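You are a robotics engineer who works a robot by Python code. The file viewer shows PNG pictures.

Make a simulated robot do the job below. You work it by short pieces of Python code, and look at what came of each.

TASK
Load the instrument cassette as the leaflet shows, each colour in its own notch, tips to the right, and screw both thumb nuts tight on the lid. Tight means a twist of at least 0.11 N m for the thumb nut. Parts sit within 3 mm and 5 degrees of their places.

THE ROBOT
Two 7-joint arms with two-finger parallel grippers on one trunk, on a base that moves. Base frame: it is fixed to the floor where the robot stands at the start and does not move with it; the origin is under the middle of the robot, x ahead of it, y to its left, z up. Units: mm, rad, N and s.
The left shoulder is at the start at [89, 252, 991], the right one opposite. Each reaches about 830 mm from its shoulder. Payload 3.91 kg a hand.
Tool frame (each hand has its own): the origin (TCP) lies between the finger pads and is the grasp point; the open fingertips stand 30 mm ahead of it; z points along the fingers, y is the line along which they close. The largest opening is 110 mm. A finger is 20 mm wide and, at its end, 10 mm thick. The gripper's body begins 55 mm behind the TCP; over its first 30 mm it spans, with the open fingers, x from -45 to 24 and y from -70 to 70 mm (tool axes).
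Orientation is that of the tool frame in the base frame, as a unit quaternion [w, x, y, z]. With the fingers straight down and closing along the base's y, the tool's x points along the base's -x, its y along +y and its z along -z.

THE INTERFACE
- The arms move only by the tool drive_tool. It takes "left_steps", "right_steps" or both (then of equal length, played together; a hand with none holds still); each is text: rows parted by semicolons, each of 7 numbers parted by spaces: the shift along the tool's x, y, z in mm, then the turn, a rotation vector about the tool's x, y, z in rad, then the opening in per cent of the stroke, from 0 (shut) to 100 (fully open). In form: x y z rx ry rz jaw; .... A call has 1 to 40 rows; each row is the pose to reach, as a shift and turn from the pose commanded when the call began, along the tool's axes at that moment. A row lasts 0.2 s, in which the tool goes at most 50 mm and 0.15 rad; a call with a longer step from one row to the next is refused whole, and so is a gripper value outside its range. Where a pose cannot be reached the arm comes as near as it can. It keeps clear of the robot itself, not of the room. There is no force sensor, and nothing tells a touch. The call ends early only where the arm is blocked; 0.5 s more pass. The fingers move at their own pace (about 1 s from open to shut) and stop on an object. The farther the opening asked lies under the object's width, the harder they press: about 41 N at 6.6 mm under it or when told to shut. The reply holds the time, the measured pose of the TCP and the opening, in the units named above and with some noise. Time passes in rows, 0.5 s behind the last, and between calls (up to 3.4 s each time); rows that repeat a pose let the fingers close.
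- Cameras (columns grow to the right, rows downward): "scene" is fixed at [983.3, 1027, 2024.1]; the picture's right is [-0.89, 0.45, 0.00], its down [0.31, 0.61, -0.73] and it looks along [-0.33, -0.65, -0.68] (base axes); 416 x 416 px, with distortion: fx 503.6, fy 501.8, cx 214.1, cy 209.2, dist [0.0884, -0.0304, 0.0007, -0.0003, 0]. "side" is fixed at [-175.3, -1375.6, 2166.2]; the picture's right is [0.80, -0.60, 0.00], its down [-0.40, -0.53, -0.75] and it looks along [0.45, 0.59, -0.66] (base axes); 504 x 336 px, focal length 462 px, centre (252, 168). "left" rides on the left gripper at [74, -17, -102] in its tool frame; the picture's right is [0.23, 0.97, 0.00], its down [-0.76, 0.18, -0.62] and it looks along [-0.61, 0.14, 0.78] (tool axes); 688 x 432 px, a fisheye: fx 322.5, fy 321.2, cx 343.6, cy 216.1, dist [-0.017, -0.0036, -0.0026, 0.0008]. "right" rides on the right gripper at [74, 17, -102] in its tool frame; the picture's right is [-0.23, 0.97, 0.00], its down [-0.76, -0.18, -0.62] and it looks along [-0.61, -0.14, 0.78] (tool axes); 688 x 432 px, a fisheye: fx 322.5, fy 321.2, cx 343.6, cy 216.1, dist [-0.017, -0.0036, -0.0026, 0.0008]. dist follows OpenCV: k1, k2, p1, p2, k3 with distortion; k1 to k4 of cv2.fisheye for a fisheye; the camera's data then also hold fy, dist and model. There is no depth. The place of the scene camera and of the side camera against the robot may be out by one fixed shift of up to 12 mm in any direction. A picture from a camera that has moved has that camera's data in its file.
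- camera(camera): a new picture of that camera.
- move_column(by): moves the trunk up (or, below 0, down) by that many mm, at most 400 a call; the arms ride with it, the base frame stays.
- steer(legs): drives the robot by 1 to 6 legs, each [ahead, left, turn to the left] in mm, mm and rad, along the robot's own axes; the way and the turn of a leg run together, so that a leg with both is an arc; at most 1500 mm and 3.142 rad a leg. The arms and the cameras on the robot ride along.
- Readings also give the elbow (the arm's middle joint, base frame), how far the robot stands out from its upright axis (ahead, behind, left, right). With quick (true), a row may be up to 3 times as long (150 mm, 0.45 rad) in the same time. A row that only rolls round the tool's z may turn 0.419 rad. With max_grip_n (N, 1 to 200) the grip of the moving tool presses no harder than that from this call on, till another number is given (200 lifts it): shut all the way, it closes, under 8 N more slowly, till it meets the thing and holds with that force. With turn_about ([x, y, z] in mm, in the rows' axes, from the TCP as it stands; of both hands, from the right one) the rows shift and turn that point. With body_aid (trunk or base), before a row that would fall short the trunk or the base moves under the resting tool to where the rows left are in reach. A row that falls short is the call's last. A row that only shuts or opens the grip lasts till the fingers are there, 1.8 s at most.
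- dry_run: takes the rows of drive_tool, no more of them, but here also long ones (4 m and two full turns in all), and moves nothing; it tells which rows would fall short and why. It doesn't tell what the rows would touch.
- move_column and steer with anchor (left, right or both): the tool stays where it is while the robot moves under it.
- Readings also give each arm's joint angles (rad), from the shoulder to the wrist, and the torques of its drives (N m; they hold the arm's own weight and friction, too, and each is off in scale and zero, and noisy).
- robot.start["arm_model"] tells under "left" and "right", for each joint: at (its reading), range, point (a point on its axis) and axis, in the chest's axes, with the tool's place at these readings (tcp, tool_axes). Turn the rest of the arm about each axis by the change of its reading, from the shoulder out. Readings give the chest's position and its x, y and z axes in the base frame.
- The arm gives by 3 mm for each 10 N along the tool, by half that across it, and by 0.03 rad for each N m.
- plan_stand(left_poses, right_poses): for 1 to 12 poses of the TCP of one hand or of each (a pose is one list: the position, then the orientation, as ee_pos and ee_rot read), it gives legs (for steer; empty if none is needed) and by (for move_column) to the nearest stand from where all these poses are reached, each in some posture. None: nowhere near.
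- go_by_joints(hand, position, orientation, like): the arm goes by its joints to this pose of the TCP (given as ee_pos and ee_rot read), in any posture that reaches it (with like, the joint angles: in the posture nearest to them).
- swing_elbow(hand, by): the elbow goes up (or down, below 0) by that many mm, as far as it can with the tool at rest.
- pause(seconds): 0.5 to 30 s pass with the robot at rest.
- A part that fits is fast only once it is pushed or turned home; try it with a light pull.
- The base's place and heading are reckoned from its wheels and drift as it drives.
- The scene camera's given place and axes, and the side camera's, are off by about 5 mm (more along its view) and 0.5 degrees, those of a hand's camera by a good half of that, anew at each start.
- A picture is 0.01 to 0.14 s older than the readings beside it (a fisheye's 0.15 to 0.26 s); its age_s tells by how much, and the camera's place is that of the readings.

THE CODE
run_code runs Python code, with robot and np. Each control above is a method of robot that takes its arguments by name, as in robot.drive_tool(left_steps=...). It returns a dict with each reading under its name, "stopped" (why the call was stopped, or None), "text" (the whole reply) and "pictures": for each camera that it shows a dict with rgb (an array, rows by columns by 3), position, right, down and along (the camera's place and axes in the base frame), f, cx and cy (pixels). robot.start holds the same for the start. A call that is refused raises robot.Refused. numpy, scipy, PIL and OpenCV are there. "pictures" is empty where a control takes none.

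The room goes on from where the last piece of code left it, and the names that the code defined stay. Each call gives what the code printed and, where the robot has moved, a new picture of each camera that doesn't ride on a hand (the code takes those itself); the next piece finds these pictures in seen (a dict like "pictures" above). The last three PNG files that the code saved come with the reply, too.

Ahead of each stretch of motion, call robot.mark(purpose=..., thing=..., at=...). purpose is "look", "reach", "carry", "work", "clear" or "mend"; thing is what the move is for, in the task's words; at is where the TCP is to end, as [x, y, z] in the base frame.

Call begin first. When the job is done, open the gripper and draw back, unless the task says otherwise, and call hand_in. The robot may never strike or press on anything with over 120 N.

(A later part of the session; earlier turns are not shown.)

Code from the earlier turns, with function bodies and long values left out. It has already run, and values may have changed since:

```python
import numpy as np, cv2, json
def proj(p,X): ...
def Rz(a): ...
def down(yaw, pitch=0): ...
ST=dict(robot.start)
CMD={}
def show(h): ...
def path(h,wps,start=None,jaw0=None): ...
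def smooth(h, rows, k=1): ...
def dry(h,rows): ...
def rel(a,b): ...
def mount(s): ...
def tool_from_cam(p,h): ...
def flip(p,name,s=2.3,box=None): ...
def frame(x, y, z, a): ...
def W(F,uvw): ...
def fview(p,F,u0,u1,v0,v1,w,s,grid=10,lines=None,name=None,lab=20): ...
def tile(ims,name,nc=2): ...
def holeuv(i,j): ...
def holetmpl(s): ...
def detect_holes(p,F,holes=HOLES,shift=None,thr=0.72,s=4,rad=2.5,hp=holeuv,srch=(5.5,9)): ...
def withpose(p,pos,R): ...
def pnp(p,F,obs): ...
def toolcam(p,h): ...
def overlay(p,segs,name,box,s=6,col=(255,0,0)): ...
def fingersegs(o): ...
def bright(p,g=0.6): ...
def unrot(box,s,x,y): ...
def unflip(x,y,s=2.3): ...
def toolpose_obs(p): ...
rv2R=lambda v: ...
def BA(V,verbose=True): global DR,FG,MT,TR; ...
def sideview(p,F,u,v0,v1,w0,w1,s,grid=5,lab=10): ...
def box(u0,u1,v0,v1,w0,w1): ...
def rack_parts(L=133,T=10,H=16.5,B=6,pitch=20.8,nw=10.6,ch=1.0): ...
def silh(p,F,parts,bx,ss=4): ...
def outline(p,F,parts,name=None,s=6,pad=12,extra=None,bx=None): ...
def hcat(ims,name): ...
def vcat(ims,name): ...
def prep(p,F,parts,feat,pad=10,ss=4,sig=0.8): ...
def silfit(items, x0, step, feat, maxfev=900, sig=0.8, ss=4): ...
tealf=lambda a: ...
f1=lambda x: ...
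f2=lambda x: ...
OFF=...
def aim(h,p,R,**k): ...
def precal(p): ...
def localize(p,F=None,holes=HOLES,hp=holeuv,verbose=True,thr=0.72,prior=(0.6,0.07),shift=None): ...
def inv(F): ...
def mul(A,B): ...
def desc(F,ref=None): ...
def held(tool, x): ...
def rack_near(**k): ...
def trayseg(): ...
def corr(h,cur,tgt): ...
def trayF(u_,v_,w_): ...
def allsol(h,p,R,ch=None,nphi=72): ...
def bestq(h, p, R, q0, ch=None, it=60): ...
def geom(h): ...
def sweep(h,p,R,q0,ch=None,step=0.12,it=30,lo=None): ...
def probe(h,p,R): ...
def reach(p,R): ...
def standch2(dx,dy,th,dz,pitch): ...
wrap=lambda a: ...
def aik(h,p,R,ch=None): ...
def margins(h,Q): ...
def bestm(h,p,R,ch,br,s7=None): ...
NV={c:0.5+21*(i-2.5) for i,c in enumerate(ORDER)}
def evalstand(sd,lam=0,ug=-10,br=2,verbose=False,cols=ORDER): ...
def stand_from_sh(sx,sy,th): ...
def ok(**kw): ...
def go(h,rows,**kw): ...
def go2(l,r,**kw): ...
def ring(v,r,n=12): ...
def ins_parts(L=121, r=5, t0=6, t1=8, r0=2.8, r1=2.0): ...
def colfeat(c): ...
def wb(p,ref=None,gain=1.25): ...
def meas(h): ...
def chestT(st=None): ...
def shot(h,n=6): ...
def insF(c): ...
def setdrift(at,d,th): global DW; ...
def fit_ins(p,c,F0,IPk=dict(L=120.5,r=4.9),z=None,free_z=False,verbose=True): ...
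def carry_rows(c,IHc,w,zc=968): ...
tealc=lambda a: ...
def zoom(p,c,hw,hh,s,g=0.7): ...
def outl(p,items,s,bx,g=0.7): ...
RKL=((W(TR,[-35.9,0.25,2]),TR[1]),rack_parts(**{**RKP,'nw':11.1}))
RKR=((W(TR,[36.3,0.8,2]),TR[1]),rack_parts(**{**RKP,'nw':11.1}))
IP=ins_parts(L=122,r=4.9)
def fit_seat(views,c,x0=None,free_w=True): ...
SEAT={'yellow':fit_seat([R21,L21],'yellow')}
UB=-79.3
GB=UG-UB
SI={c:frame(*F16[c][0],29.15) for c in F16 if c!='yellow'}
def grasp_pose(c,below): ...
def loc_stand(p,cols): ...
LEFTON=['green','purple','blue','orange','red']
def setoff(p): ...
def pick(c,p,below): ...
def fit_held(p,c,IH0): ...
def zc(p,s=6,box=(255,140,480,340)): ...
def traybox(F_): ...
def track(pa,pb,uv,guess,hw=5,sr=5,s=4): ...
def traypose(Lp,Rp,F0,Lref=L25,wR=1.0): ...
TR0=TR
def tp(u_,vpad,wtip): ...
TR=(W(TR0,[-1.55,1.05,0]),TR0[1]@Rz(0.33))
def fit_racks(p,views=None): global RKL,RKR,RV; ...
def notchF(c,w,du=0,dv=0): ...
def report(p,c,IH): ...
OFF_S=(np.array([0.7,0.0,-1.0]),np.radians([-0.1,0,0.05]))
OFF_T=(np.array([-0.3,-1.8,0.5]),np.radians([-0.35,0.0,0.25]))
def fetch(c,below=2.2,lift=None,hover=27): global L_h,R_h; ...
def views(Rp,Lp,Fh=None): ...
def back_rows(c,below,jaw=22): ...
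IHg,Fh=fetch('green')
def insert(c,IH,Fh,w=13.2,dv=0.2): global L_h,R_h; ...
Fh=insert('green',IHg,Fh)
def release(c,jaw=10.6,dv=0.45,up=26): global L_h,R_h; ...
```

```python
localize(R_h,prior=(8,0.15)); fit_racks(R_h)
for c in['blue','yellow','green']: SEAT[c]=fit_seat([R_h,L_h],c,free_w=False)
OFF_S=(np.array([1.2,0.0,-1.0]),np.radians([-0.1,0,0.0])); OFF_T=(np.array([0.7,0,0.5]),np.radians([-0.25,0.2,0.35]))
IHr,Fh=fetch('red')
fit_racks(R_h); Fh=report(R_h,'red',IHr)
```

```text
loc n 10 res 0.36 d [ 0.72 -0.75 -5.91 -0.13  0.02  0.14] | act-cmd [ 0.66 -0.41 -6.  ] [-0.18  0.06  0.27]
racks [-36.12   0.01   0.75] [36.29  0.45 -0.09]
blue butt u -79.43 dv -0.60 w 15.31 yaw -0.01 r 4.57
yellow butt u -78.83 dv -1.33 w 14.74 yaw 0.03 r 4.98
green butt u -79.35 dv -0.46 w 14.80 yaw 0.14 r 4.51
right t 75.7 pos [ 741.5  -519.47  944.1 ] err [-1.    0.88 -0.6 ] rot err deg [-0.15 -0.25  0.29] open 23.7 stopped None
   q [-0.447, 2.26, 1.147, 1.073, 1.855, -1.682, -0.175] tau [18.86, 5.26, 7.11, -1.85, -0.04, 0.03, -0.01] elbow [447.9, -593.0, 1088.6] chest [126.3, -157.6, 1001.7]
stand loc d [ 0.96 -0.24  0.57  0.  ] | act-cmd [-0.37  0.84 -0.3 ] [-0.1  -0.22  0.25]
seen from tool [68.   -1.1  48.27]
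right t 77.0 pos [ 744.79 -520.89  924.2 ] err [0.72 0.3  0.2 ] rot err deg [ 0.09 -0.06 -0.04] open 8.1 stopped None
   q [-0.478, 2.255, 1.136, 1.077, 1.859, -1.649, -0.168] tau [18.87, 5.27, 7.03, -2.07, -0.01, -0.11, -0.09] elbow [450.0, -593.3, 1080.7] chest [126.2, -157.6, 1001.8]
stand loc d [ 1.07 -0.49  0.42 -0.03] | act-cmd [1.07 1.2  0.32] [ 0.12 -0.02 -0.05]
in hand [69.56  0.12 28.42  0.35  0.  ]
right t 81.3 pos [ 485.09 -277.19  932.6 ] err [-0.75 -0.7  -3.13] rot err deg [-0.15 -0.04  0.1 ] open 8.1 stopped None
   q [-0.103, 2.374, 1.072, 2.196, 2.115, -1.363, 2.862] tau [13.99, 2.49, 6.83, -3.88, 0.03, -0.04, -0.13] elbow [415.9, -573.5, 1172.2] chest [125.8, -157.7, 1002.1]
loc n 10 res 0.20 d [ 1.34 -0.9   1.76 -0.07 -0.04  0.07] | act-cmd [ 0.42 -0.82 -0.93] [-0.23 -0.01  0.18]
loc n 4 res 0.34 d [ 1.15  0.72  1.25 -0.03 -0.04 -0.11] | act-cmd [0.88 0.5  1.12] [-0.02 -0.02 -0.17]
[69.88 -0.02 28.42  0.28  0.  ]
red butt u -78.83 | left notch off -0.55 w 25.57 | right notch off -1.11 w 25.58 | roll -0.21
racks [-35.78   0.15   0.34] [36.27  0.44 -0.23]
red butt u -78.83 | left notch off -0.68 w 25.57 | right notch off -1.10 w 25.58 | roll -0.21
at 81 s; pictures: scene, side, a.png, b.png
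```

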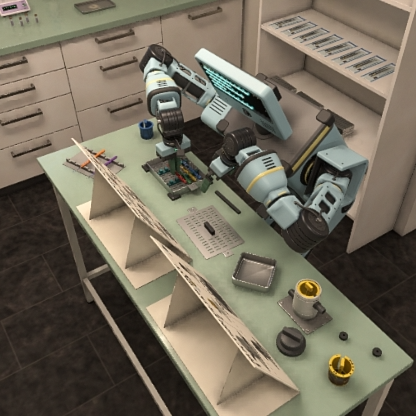

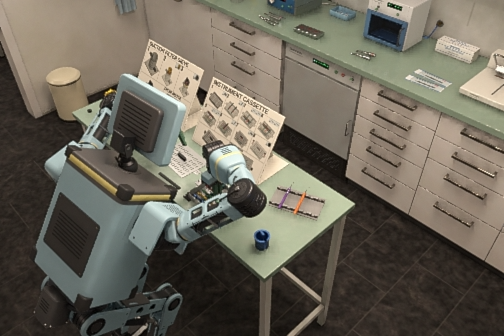

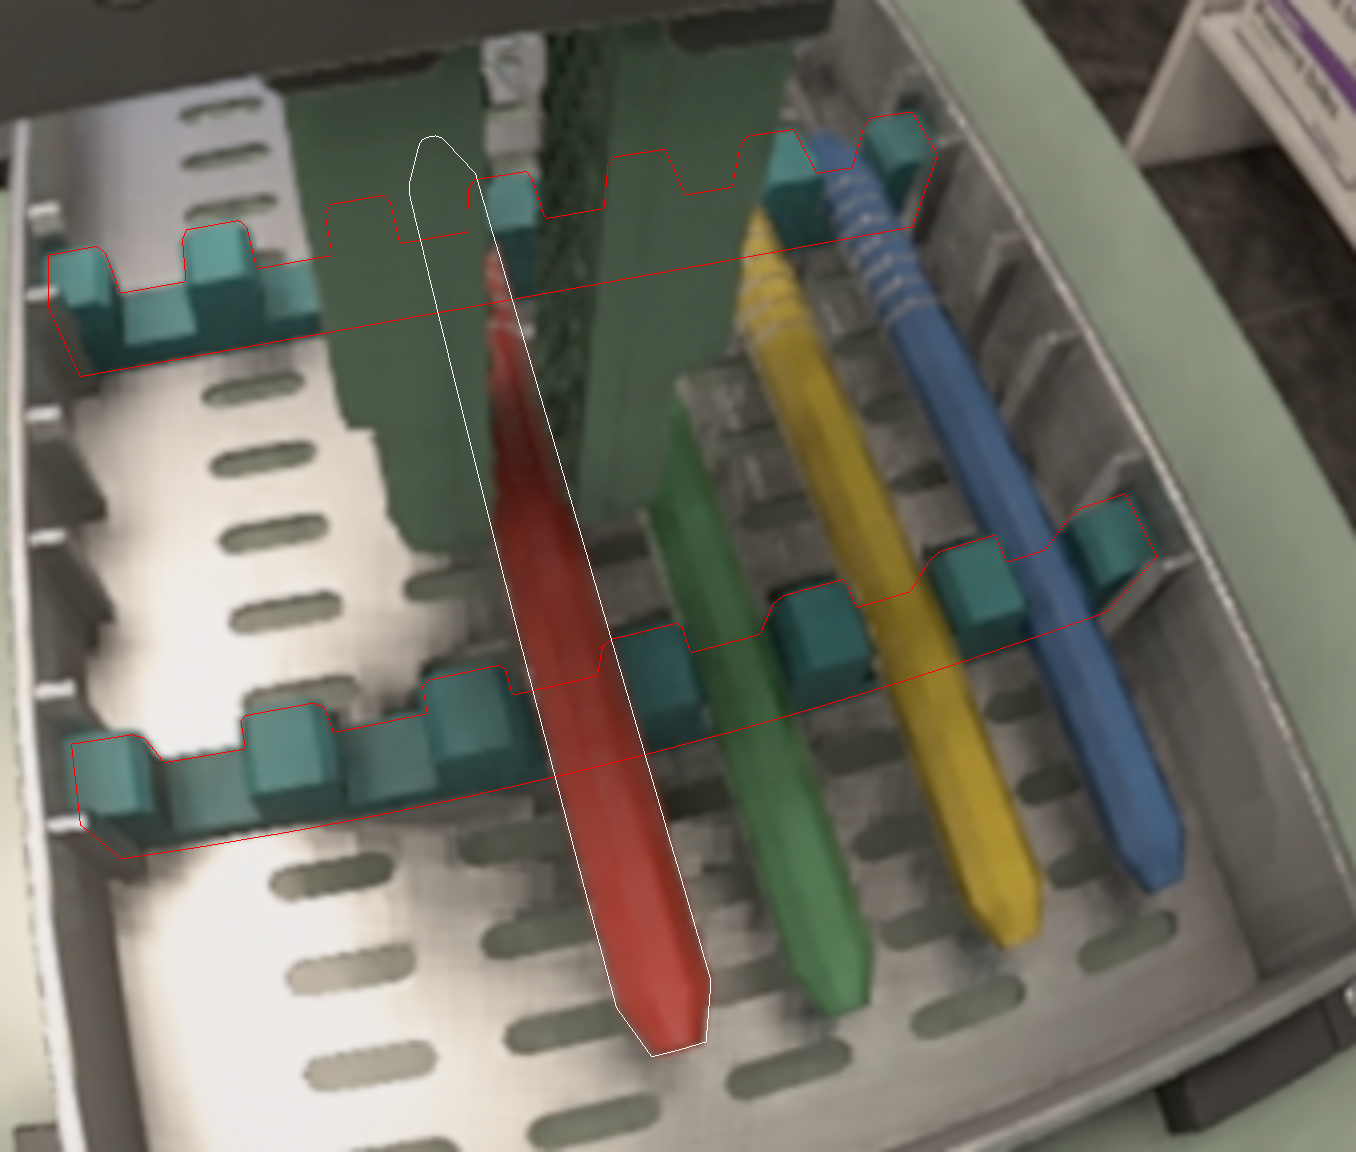

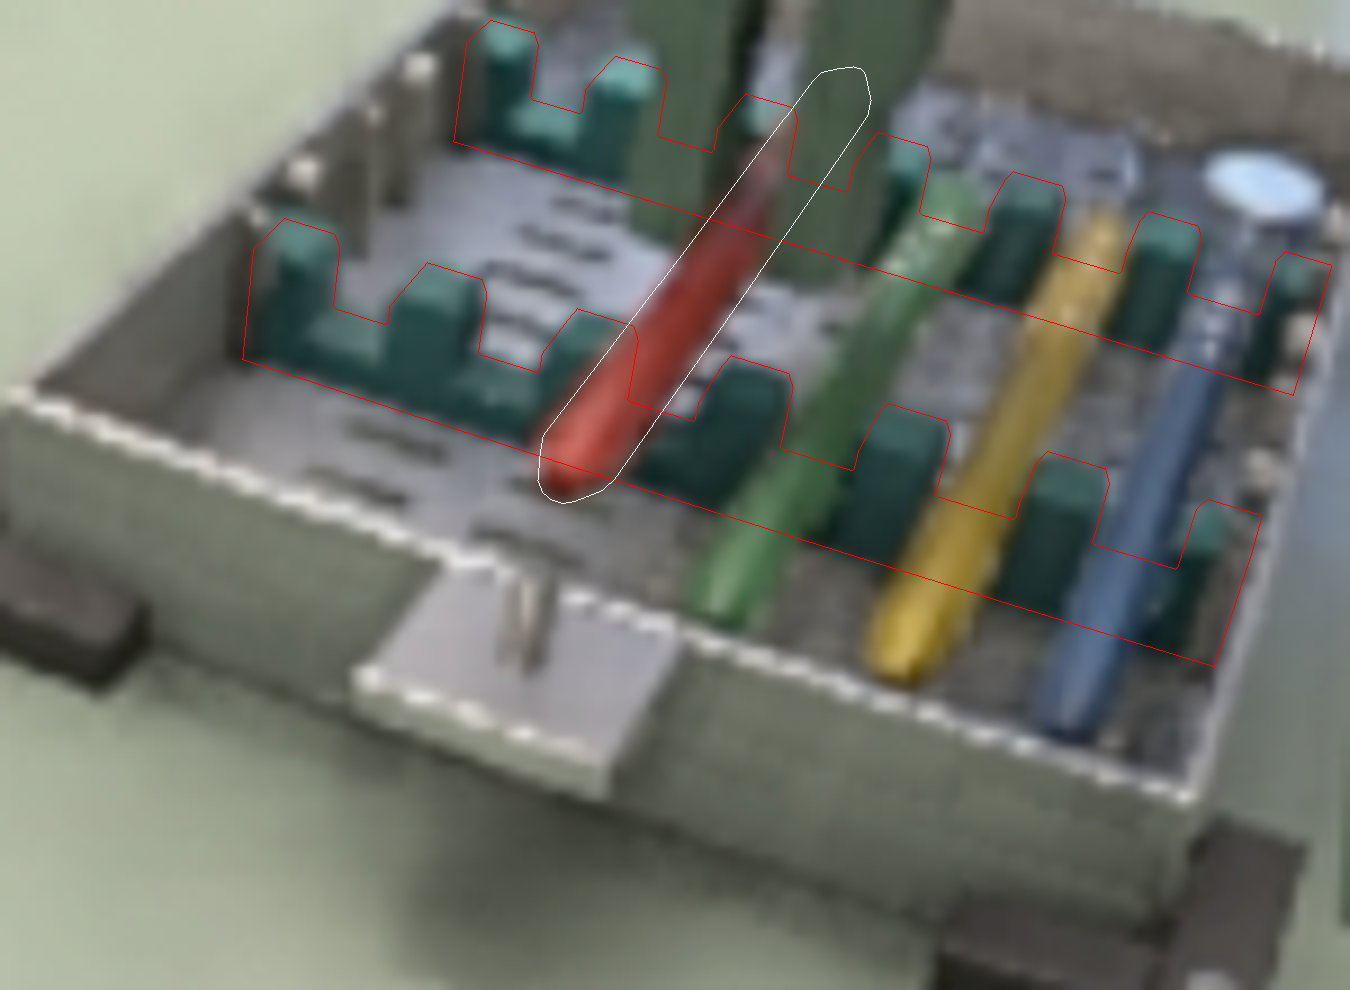

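```python
def insert(c,IH,Fh,w=19.3,dv=0.1):
    global R_h,L_h
    w0=mul(inv(TR),Fh)[0][2]
    c1=corr('right',Fh,notchF(c,max(w0-1.5,w+2),dv=dv)); c2=corr('right',Fh,notchF(c,w,dv=dv))
    go('right',path('right',[dict(p=c1[0],R=c1[1],n=1),dict(p=c2[0],R=c2[1],n=2,hold=2)]))
    R_h=shot('right'); L_h=shot('left'); localize(R_h,prior=(1.5,0.15)); localize(L_h,prior=(1.5,0.15))
    IH2=fit_held(R_h,c,IH); print(np.round(IH2,2)); Fh=report(R_h,c,IH2); views(R_h,L_h,Fh); return Fh
Fh=insert('red',IHr,Fh)
```

```text
right t 82.4 pos [ 486.99 -276.9   927.6 ] err [ 0.18 -0.99 -1.86] rot err deg [-0.14 -0.25 -0.23] open 8.1 stopped None
   q [-0.11, 2.377, 1.063, 2.196, 2.103, -1.349, 2.864] tau [13.26, 3.18, 6.65, -3.52, -0.02, 0.07, -0.05] elbow [415.0, -570.6, 1173.3] chest [125.8, -157.7, 1002.1]
loc n 8 res 0.33 d [ 0.97  0.02  1.84 -0.1  -0.08  0.01] | act-cmd [ 0.62 -0.66  0.51] [-0.2  -0.29 -0.22]
loc n 3 res 0.21 d [ 1.36  0.44  0.7  -0.01 -0.04 -0.02] | act-cmd [1.19 0.21 0.57] [-0.07 -0.05 -0.16]
[69.76 -0.   28.42  0.28  0.  ]
red butt u -79.31 | left notch off 0.65 w 20.74 | right notch off 0.16 w 20.74 | roll -0.28
at 82 s; pictures: scene, side, a.png, b.png
```

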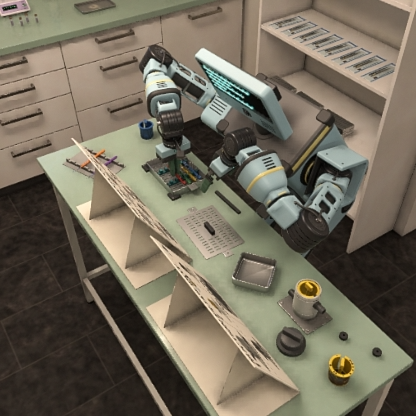

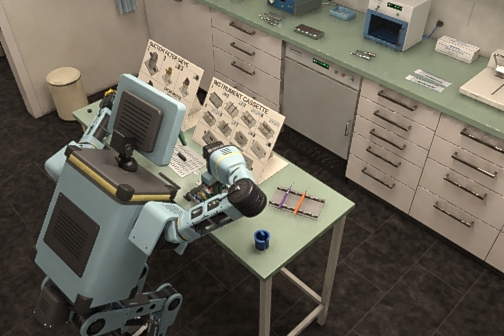

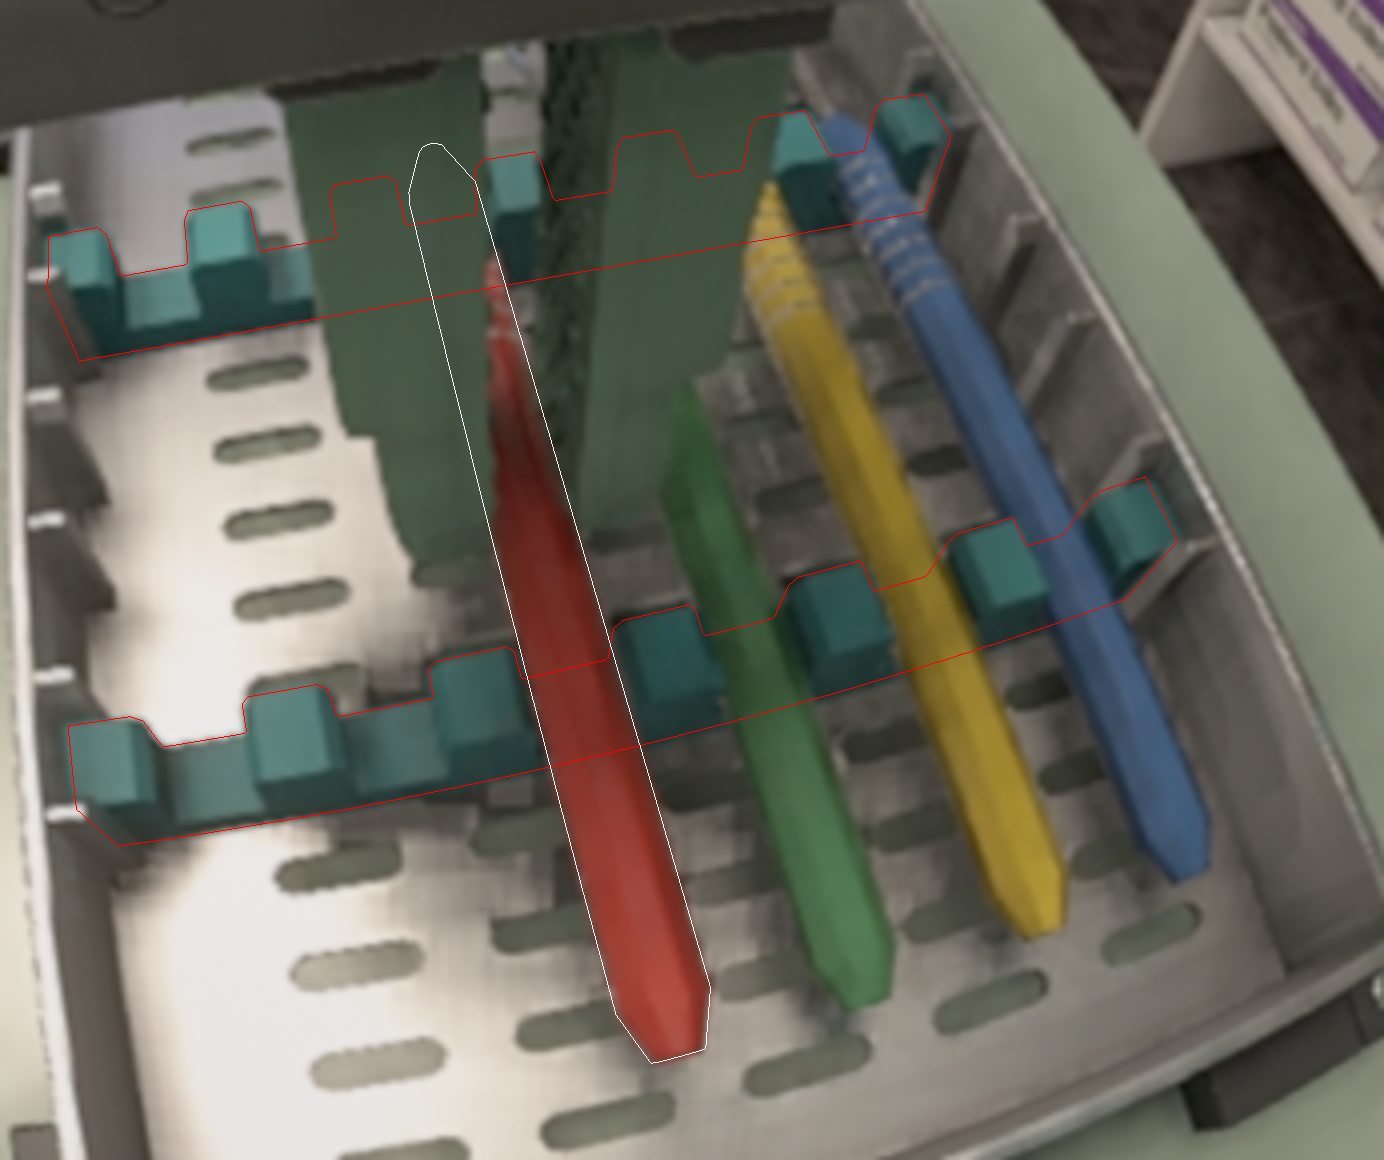

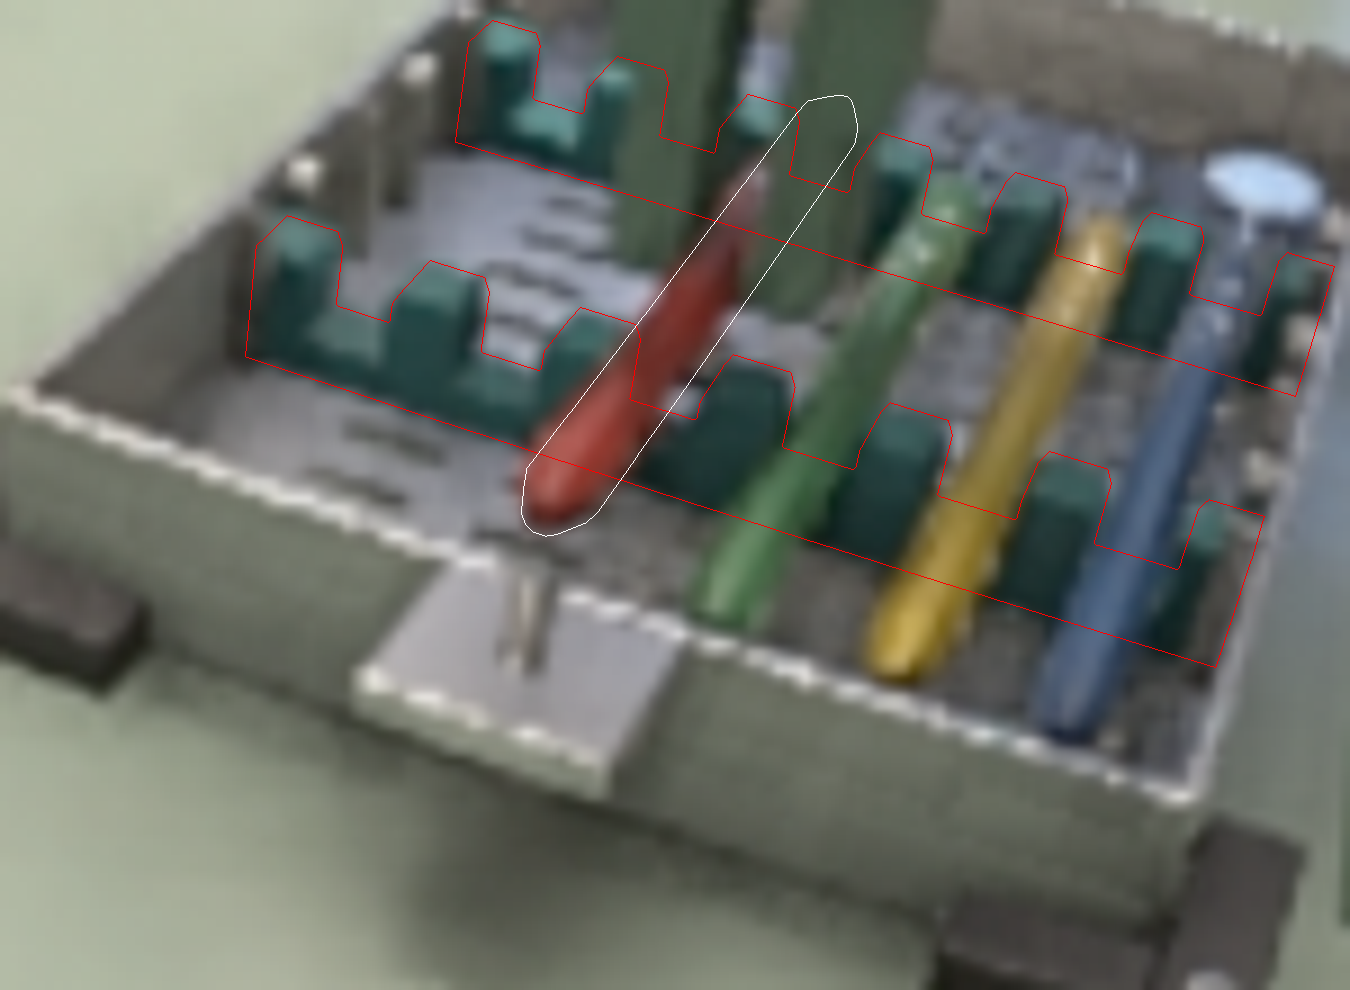

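```python
def release(c,Fh,w=19.0,jaw=11,up=22):
    global R_h,L_h
    c2=corr('right',Fh,notchF(c,w,dv=0.1)); p0=c2[0]
    robot.mark(purpose='clear',thing=c+' instrument',at=[float(v) for v in p0+[0,0,up]])
    go('right',path('right',[dict(p=p0,R=c2[1],n=1,hold=1),dict(jaw=jaw,n=1),dict(p=p0+[0,0,up],n=2,hold=2)]))
    R_h=shot('right'); L_h=shot('left'); localize(R_h,prior=(1.5,0.15)); localize(L_h,prior=(1.5,0.15))
    SEAT[c]=fit_seat([R_h,L_h],c,free_w=False); views(R_h,L_h,SEAT[c])
release('red',Fh)
```

```text
right t 84.0 pos [ 486.8 -275.5  949.9] err [0.22 0.45 0.18] rot err deg [ 0.19 -0.03 -0.13] open 11.9 stopped None
   q [-0.096, 2.372, 1.107, 2.166, 2.15, -1.401, 2.838] tau [13.8, 3.44, 6.86, -4.0, 0.05, -0.06, -0.1] elbow [409.9, -571.5, 1170.8] chest [125.7, -157.6, 1002.5]
loc n 9 res 0.26 d [ 2.61 -0.94  0.35 -0.05 -0.03  0.13] | act-cmd [1.47 0.18 0.3 ] [ 0.14 -0.02  0.04]
loc n 5 res 0.18 d [ 2.02 -0.24  0.22 -0.09 -0.03  0.24] | act-cmd [ 1.79 -0.47  0.03] [-0.16 -0.04  0.09]
red butt u -80.16 dv 0.44 w 15.54 yaw -1.04 r 4.77
at 84 s; pictures: scene, side, a.png, b.png
```

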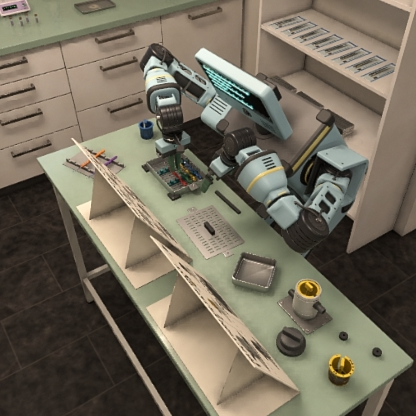

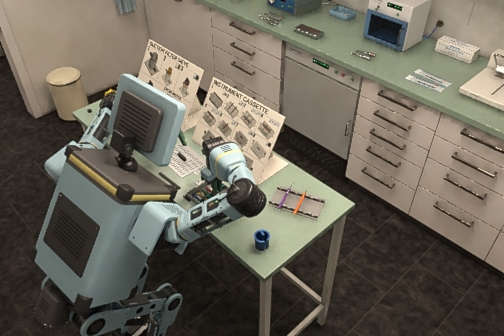

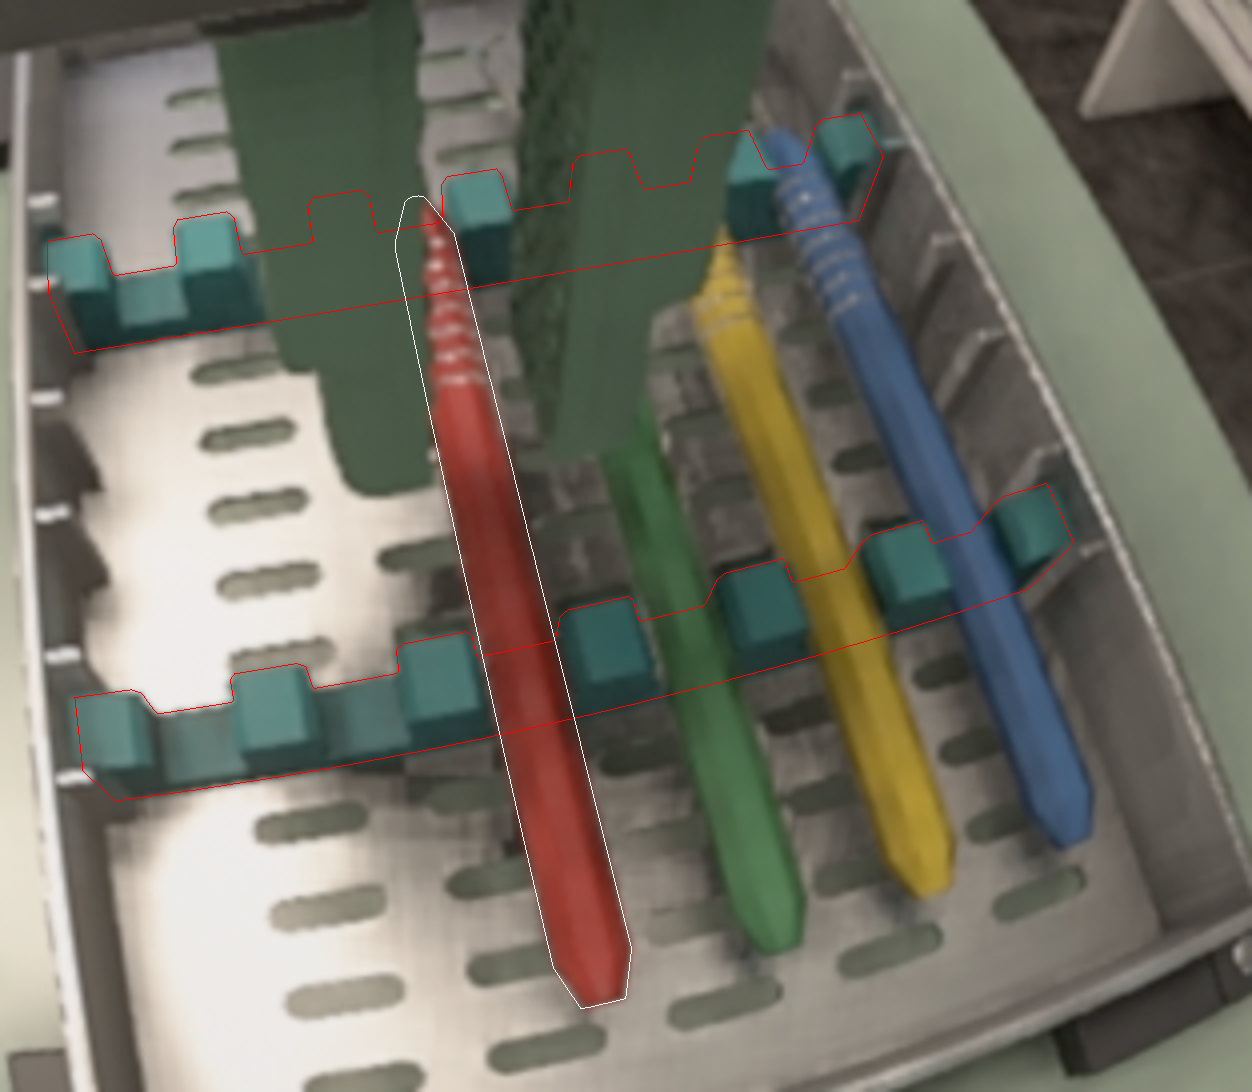

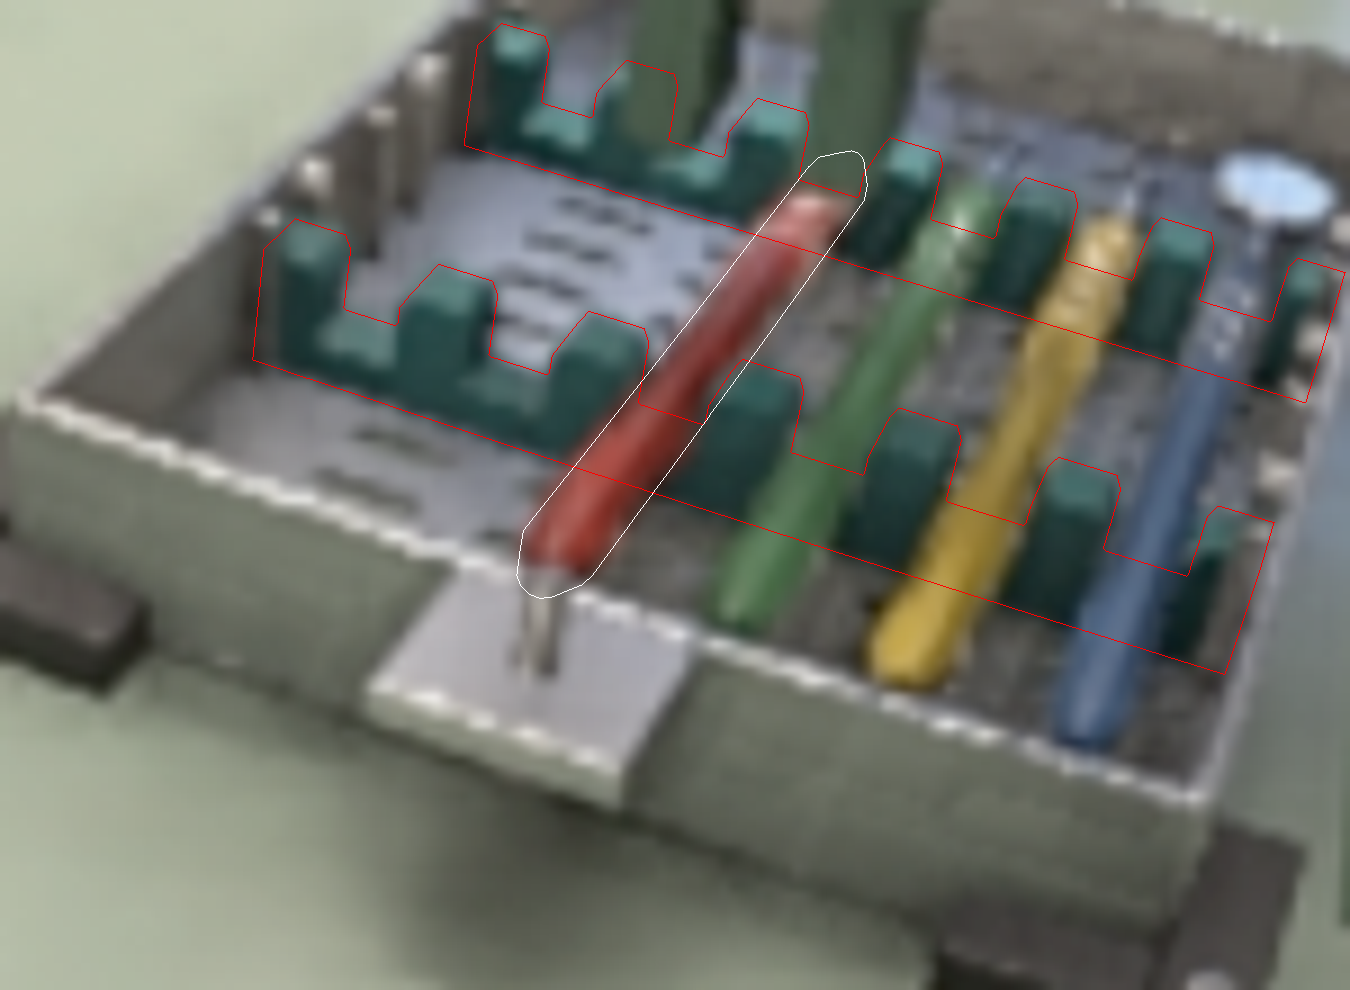

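```python
print(LEFTON, NV, UB, RV, desc(TR,TR0))
```

```text
['purple', 'orange'] {'blue': -52.0, 'yellow': -31.0, 'green': -10.0, 'red': 11.0, 'purple': 32.0, 'orange': 53.0} -79.3 (np.float64(0.1478680841335161), np.float64(0.4412311540393543)) pos [-1.55  1.05  0.  ] rot [0.   0.   0.33]
at 84 s; pictures: none, as the robot has not moved
```

```python
print(OFF_S,OFF_T)
R_h=shot('right'); L_h=shot('left'); localize(R_h,prior=(1.5,0.15)); localize(L_h,prior=(1.5,0.15))
TR=(W(TR,[0,-1.2,0]),TR[1])
localize(R_h,prior=(1.5,0.15)); localize(L_h,prior=(1.5,0.15)); fit_racks(R_h)
for c in ['blue','yellow','green','red']: SEAT[c]=fit_seat([R_h,L_h],c,free_w=False)
views(R_h,L_h,SEAT['red'])
```

```text
(array([ 1.2,  0. , -1. ]), array([-0.,  0.,  0.])) (array([0.7, 0. , 0.5]), array([-0.  ,  0.  ,  0.01]))
loc n 9 res 0.25 d [ 2.61 -0.94  0.34 -0.05 -0.04  0.13] | act-cmd [1.47 0.18 0.3 ] [ 0.14 -0.02  0.04]
loc n 4 res 0.20 d [ 2.14  0.6   0.84 -0.04 -0.06  0.06] | act-cmd [1.91 0.37 0.65] [-0.11 -0.06 -0.09]
loc n 9 res 0.26 d [ 1.42 -1.08  0.35 -0.05 -0.03  0.13] | act-cmd [0.29 0.04 0.3 ] [ 0.13 -0.01  0.04]
loc n 4 res 0.20 d [ 1.12  0.38  0.76 -0.05 -0.04  0.04] | act-cmd [0.89 0.15 0.57] [-0.11 -0.05 -0.11]
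racks [-35.86   0.07   0.35] [36.17  0.11 -0.45]
blue butt u -79.07 dv -0.80 w 13.80 yaw -0.12 r 4.89
yellow butt u -78.97 dv -0.67 w 14.41 yaw -0.17 r 4.93
green butt u -79.44 dv -0.89 w 15.55 yaw -0.31 r 4.43
red butt u -80.01 dv 0.49 w 14.16 yaw -1.06 r 4.78
at 84 s; pictures: a.png, b.png
```

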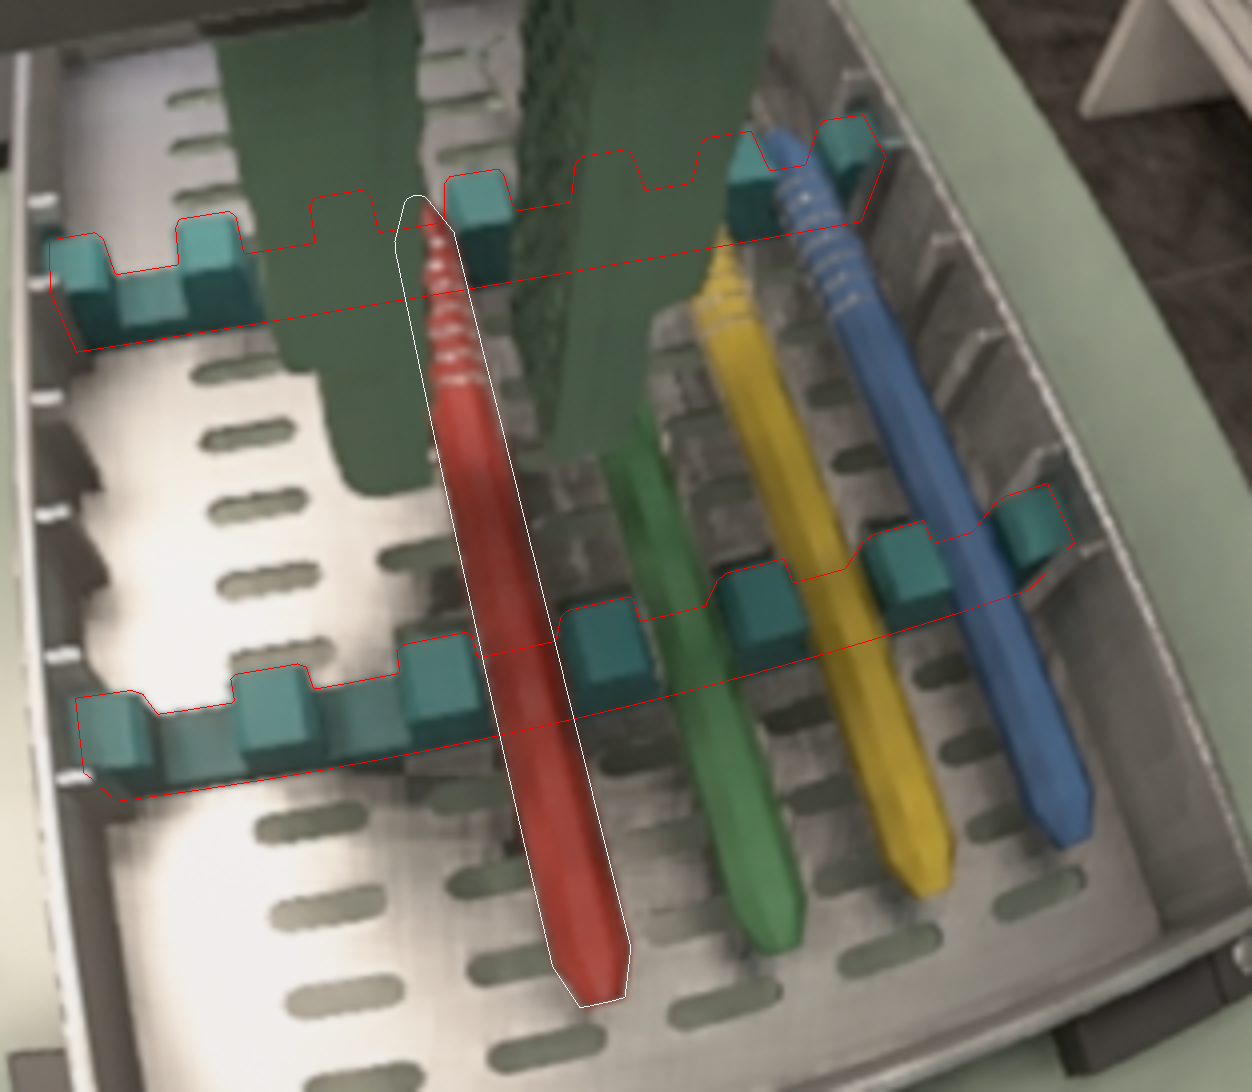

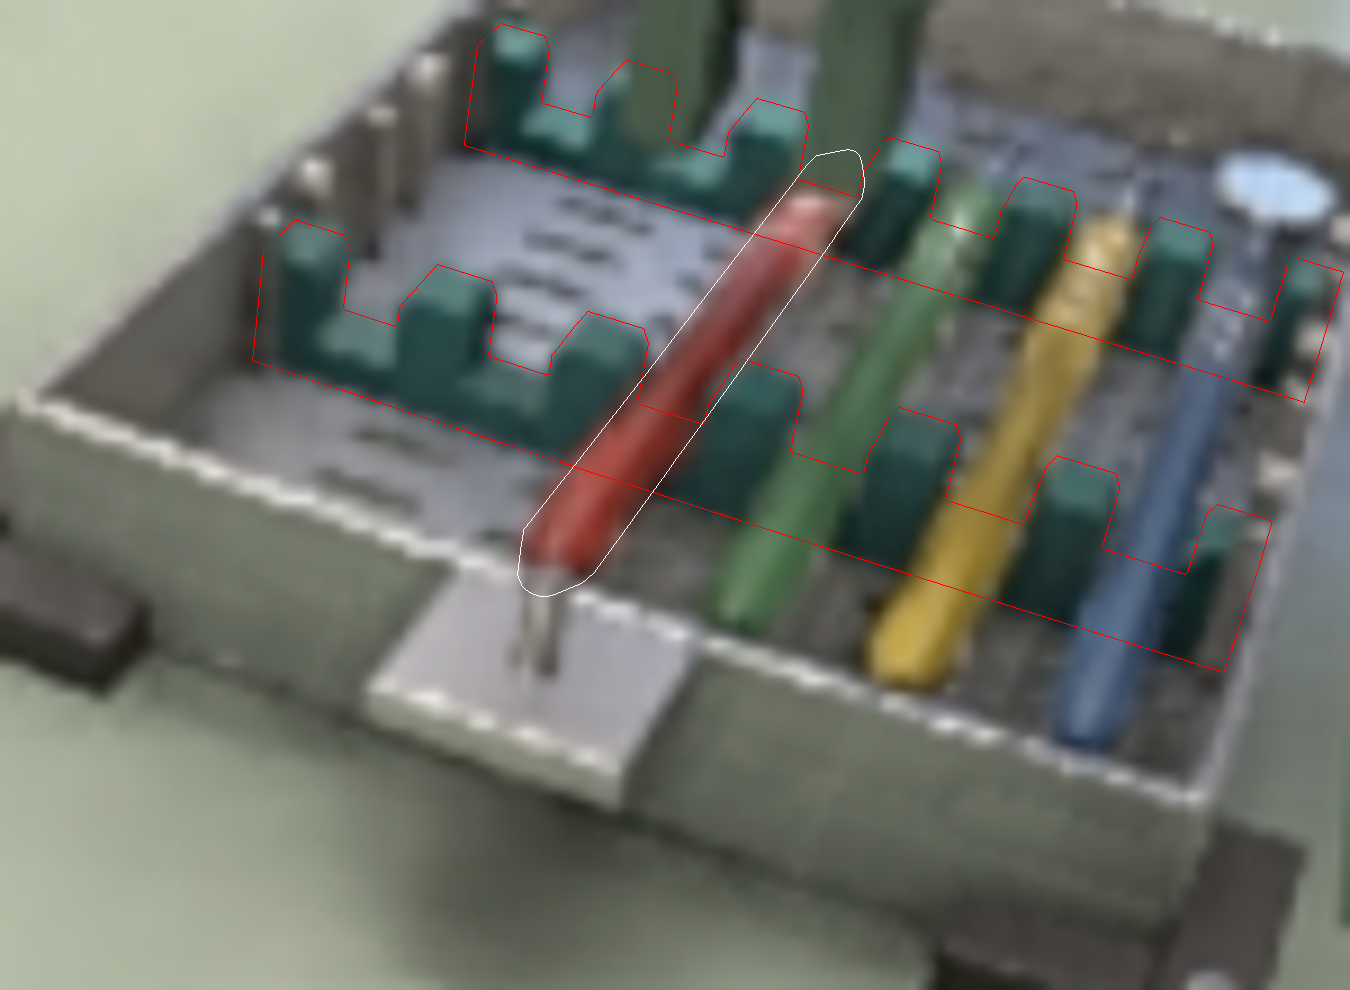

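```python
IH,Fh=fetch('purple')
show('right')
```

```text
right t 87.9 pos [ 696.79 -434.62  945.3 ] err [0.09 1.11 0.6 ] rot err deg [-0.1  -0.    0.29] open 23.8 stopped None
   q [-0.421, 2.241, 1.208, 1.405, 1.873, -1.672, 0.148] tau [18.72, 4.07, 8.11, -2.01, -0.04, -0.04, -0.01] elbow [439.9, -597.8, 1094.9] chest [125.3, -158.7, 1003.3]
stand loc d [ 2.65  0.29 -1.    0.08] | act-cmd [ 1.84  2.12 -0.58] [-0.01  0.01  0.3 ]
seen from tool [70.44 -1.24 48.17]
right t 89.2 pos [ 695.78 -436.51  925.7 ] err [-0.28  1.33  1.42] rot err deg [ 0.02 -0.11  0.  ] open 7.8 stopped None
   q [-0.443, 2.222, 1.189, 1.438, 1.859, -1.628, 0.166] tau [17.93, 4.6, 8.06, -2.39, 0.03, -0.08, -0.09] elbow [442.7, -601.9, 1087.2] chest [125.3, -158.7, 1003.3]
stand loc d [ 2.94 -0.38 -1.25 -0.16] | act-cmd [ 2.28  1.51 -0.75] [ 0.04 -0.14 -0.18]
in hand [68.58 -0.12 27.63  0.13  0.  ]
right t 93.5 pos [ 505.42 -272.11  933.3 ] err [-0.1   0.98 -1.64] rot err deg [-0.07 -0.11  0.35] open 7.8 stopped None
   q [-0.129, 2.391, 1.07, 2.128, 2.105, -1.372, 2.819] tau [14.47, 2.27, 7.17, -3.75, 0.03, -0.02, -0.09] elbow [423.6, -566.7, 1167.6] chest [126.7, -157.2, 1000.4]
loc n 4 res 0.36 d [ 1.99 -0.99  0.8   0.02 -0.02  0.66] | act-cmd [ 1.65 -0.6  -1.48] [-0.08 -0.11  1.05]
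loc n 1 res 0.03 d [ 0.82  0.07  0.44 -0.01 -0.03  0.02] | act-cmd [ 0.55 -0.21  0.35] [-0.07 -0.04 -0.12]
[68.75 -0.03 27.63  0.13  0.  ]
purple butt u -78.81 | left notch off 0.71 w 25.08 | right notch off 1.42 w 24.91 | roll -0.32
right t 93.5 pos [ 505.42 -272.11  933.3 ] err [-0.1   0.98 -1.64] rot err deg [-0.07 -0.11  0.35] open 7.8 stopped None
   q [-0.129, 2.391, 1.07, 2.128, 2.105, -1.372, 2.819] tau [14.47, 2.27, 7.17, -3.75, 0.03, -0.02, -0.09] elbow [423.6, -566.7, 1167.6] chest [126.7, -157.2, 1000.4]
at 94 s; pictures: scene, side, a.png, b.png
```

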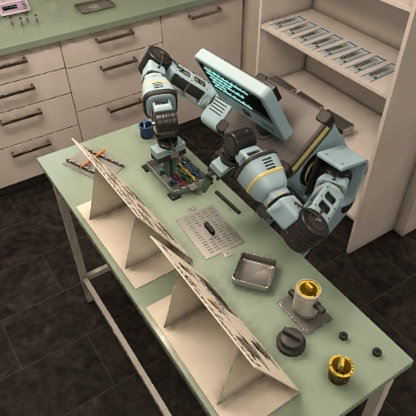

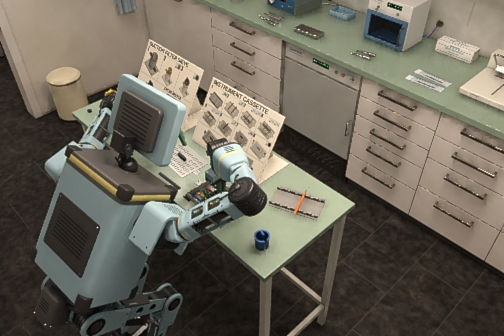

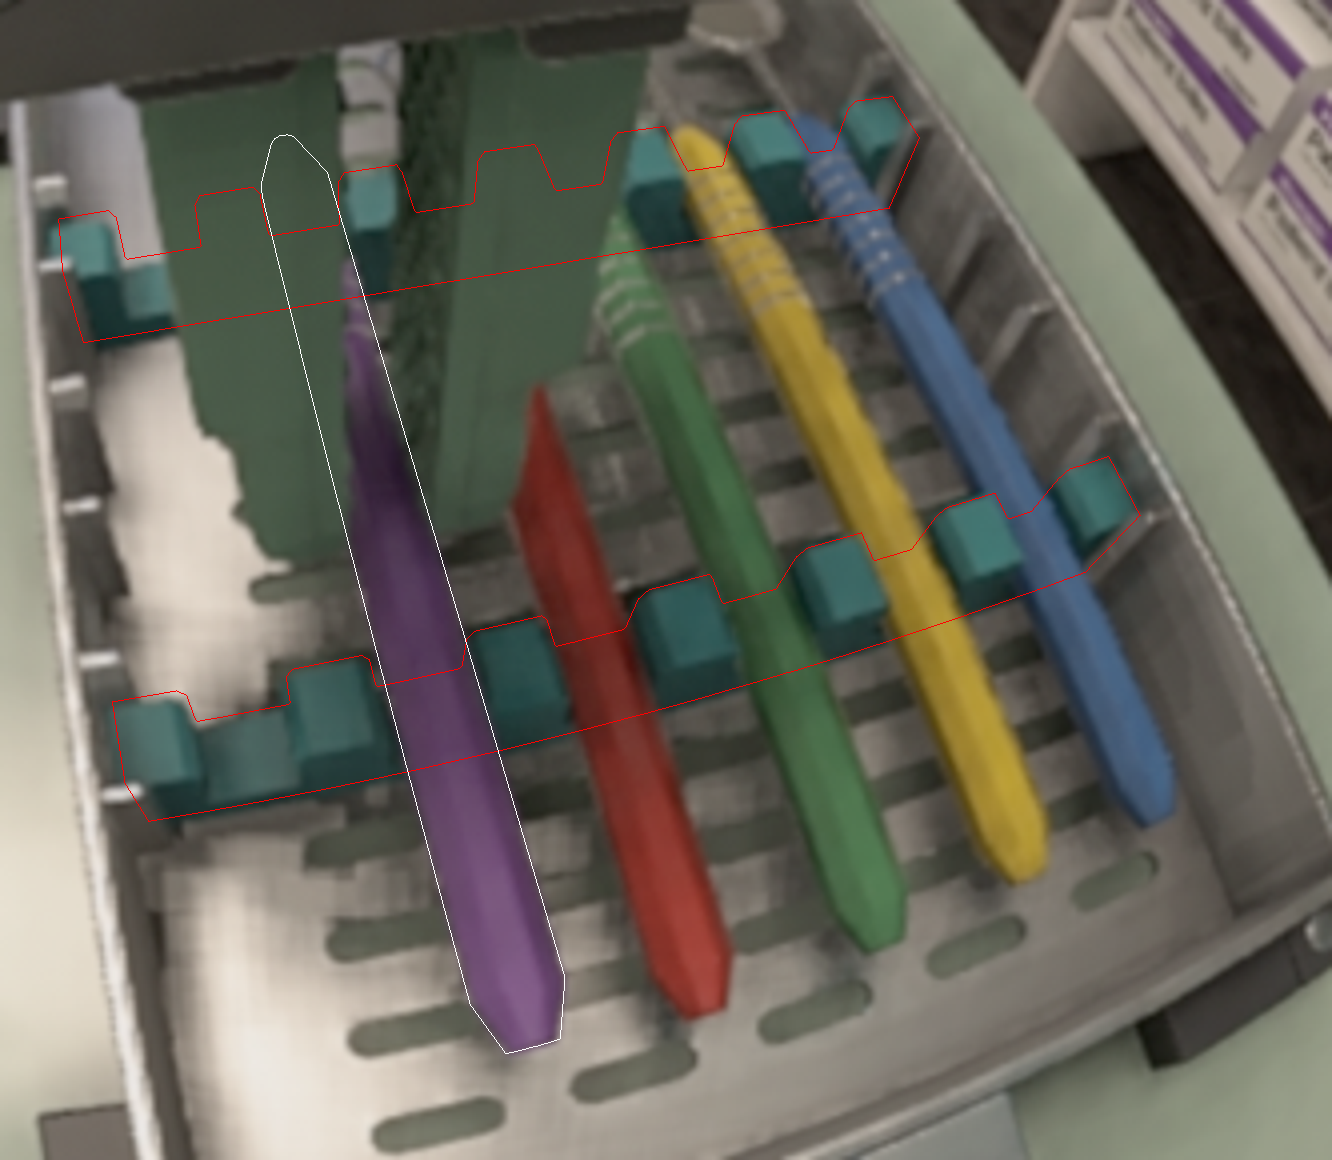

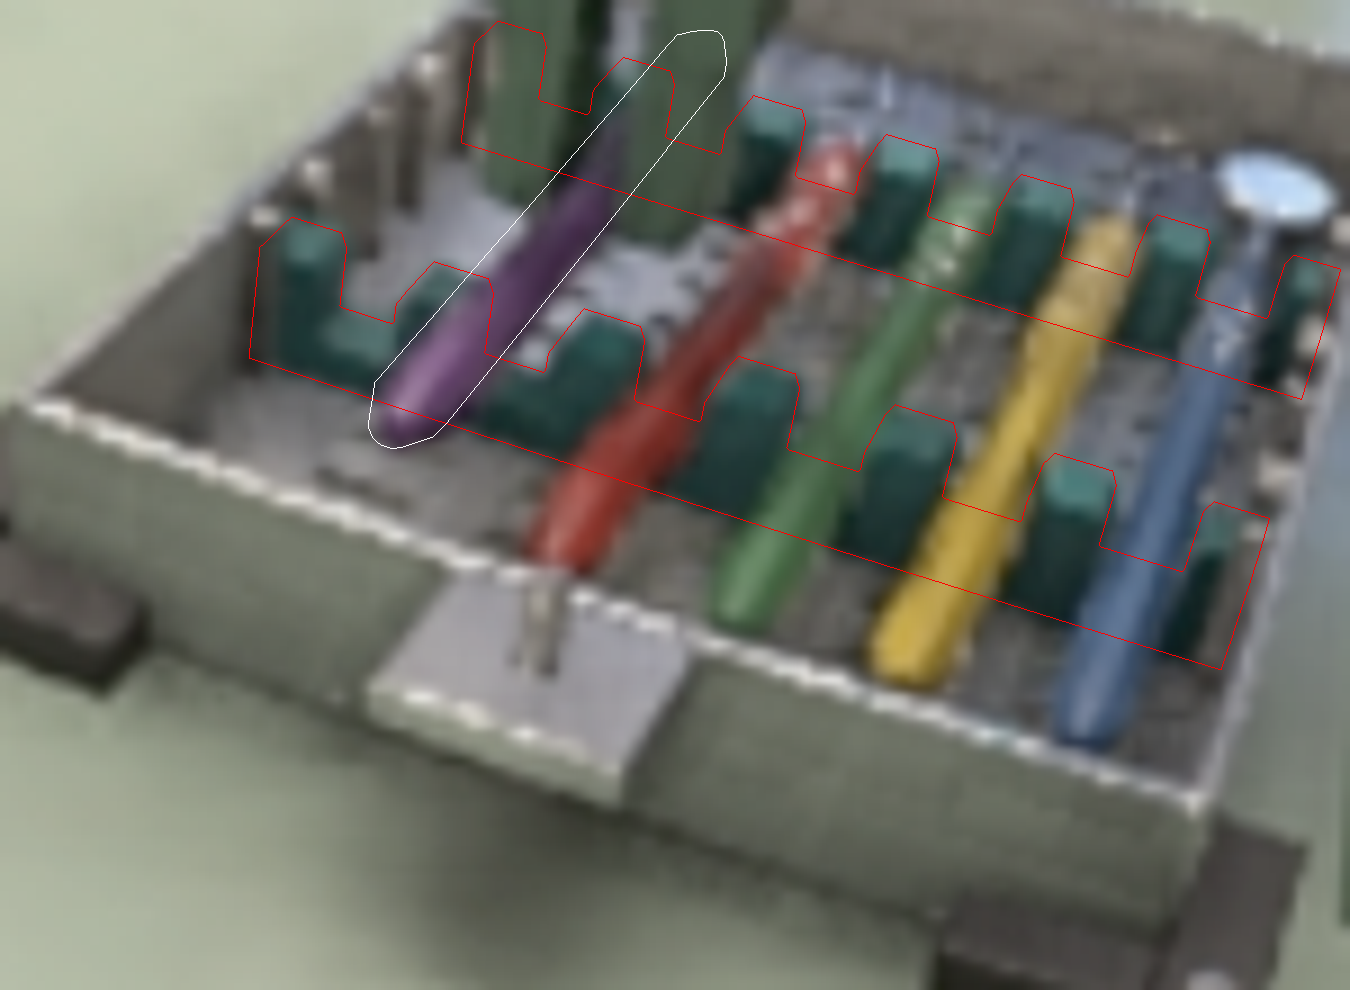

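```python
localize(R_h,prior=(1.5,0.1),thr=0.6); print([ij for ij,_ in R_h['holes']])
fit_racks(R_h); IH=fit_held(R_h,'purple',IH); Fh=report(R_h,'purple',IH); views(R_h,L_h,Fh)
```

```text
loc n 9 res 0.57 d [ 2.27 -1.26  1.38  0.23  0.04  0.48] | act-cmd [ 1.93 -0.86 -0.9 ] [ 0.13 -0.04  0.87]
[(-7, -2), (-7, -1), (-7, 0), (-7, 1), (-6, 2), (-5, 2), (-4, 0), (-4, 1), (7, 2)]
racks [-35.75   0.94   0.72] [35.92  1.06  0.18]
purple butt u -78.62 | left notch off 0.16 w 25.76 | right notch off 0.63 w 25.32 | roll -0.29
at 94 s; pictures: a.png, b.png
```

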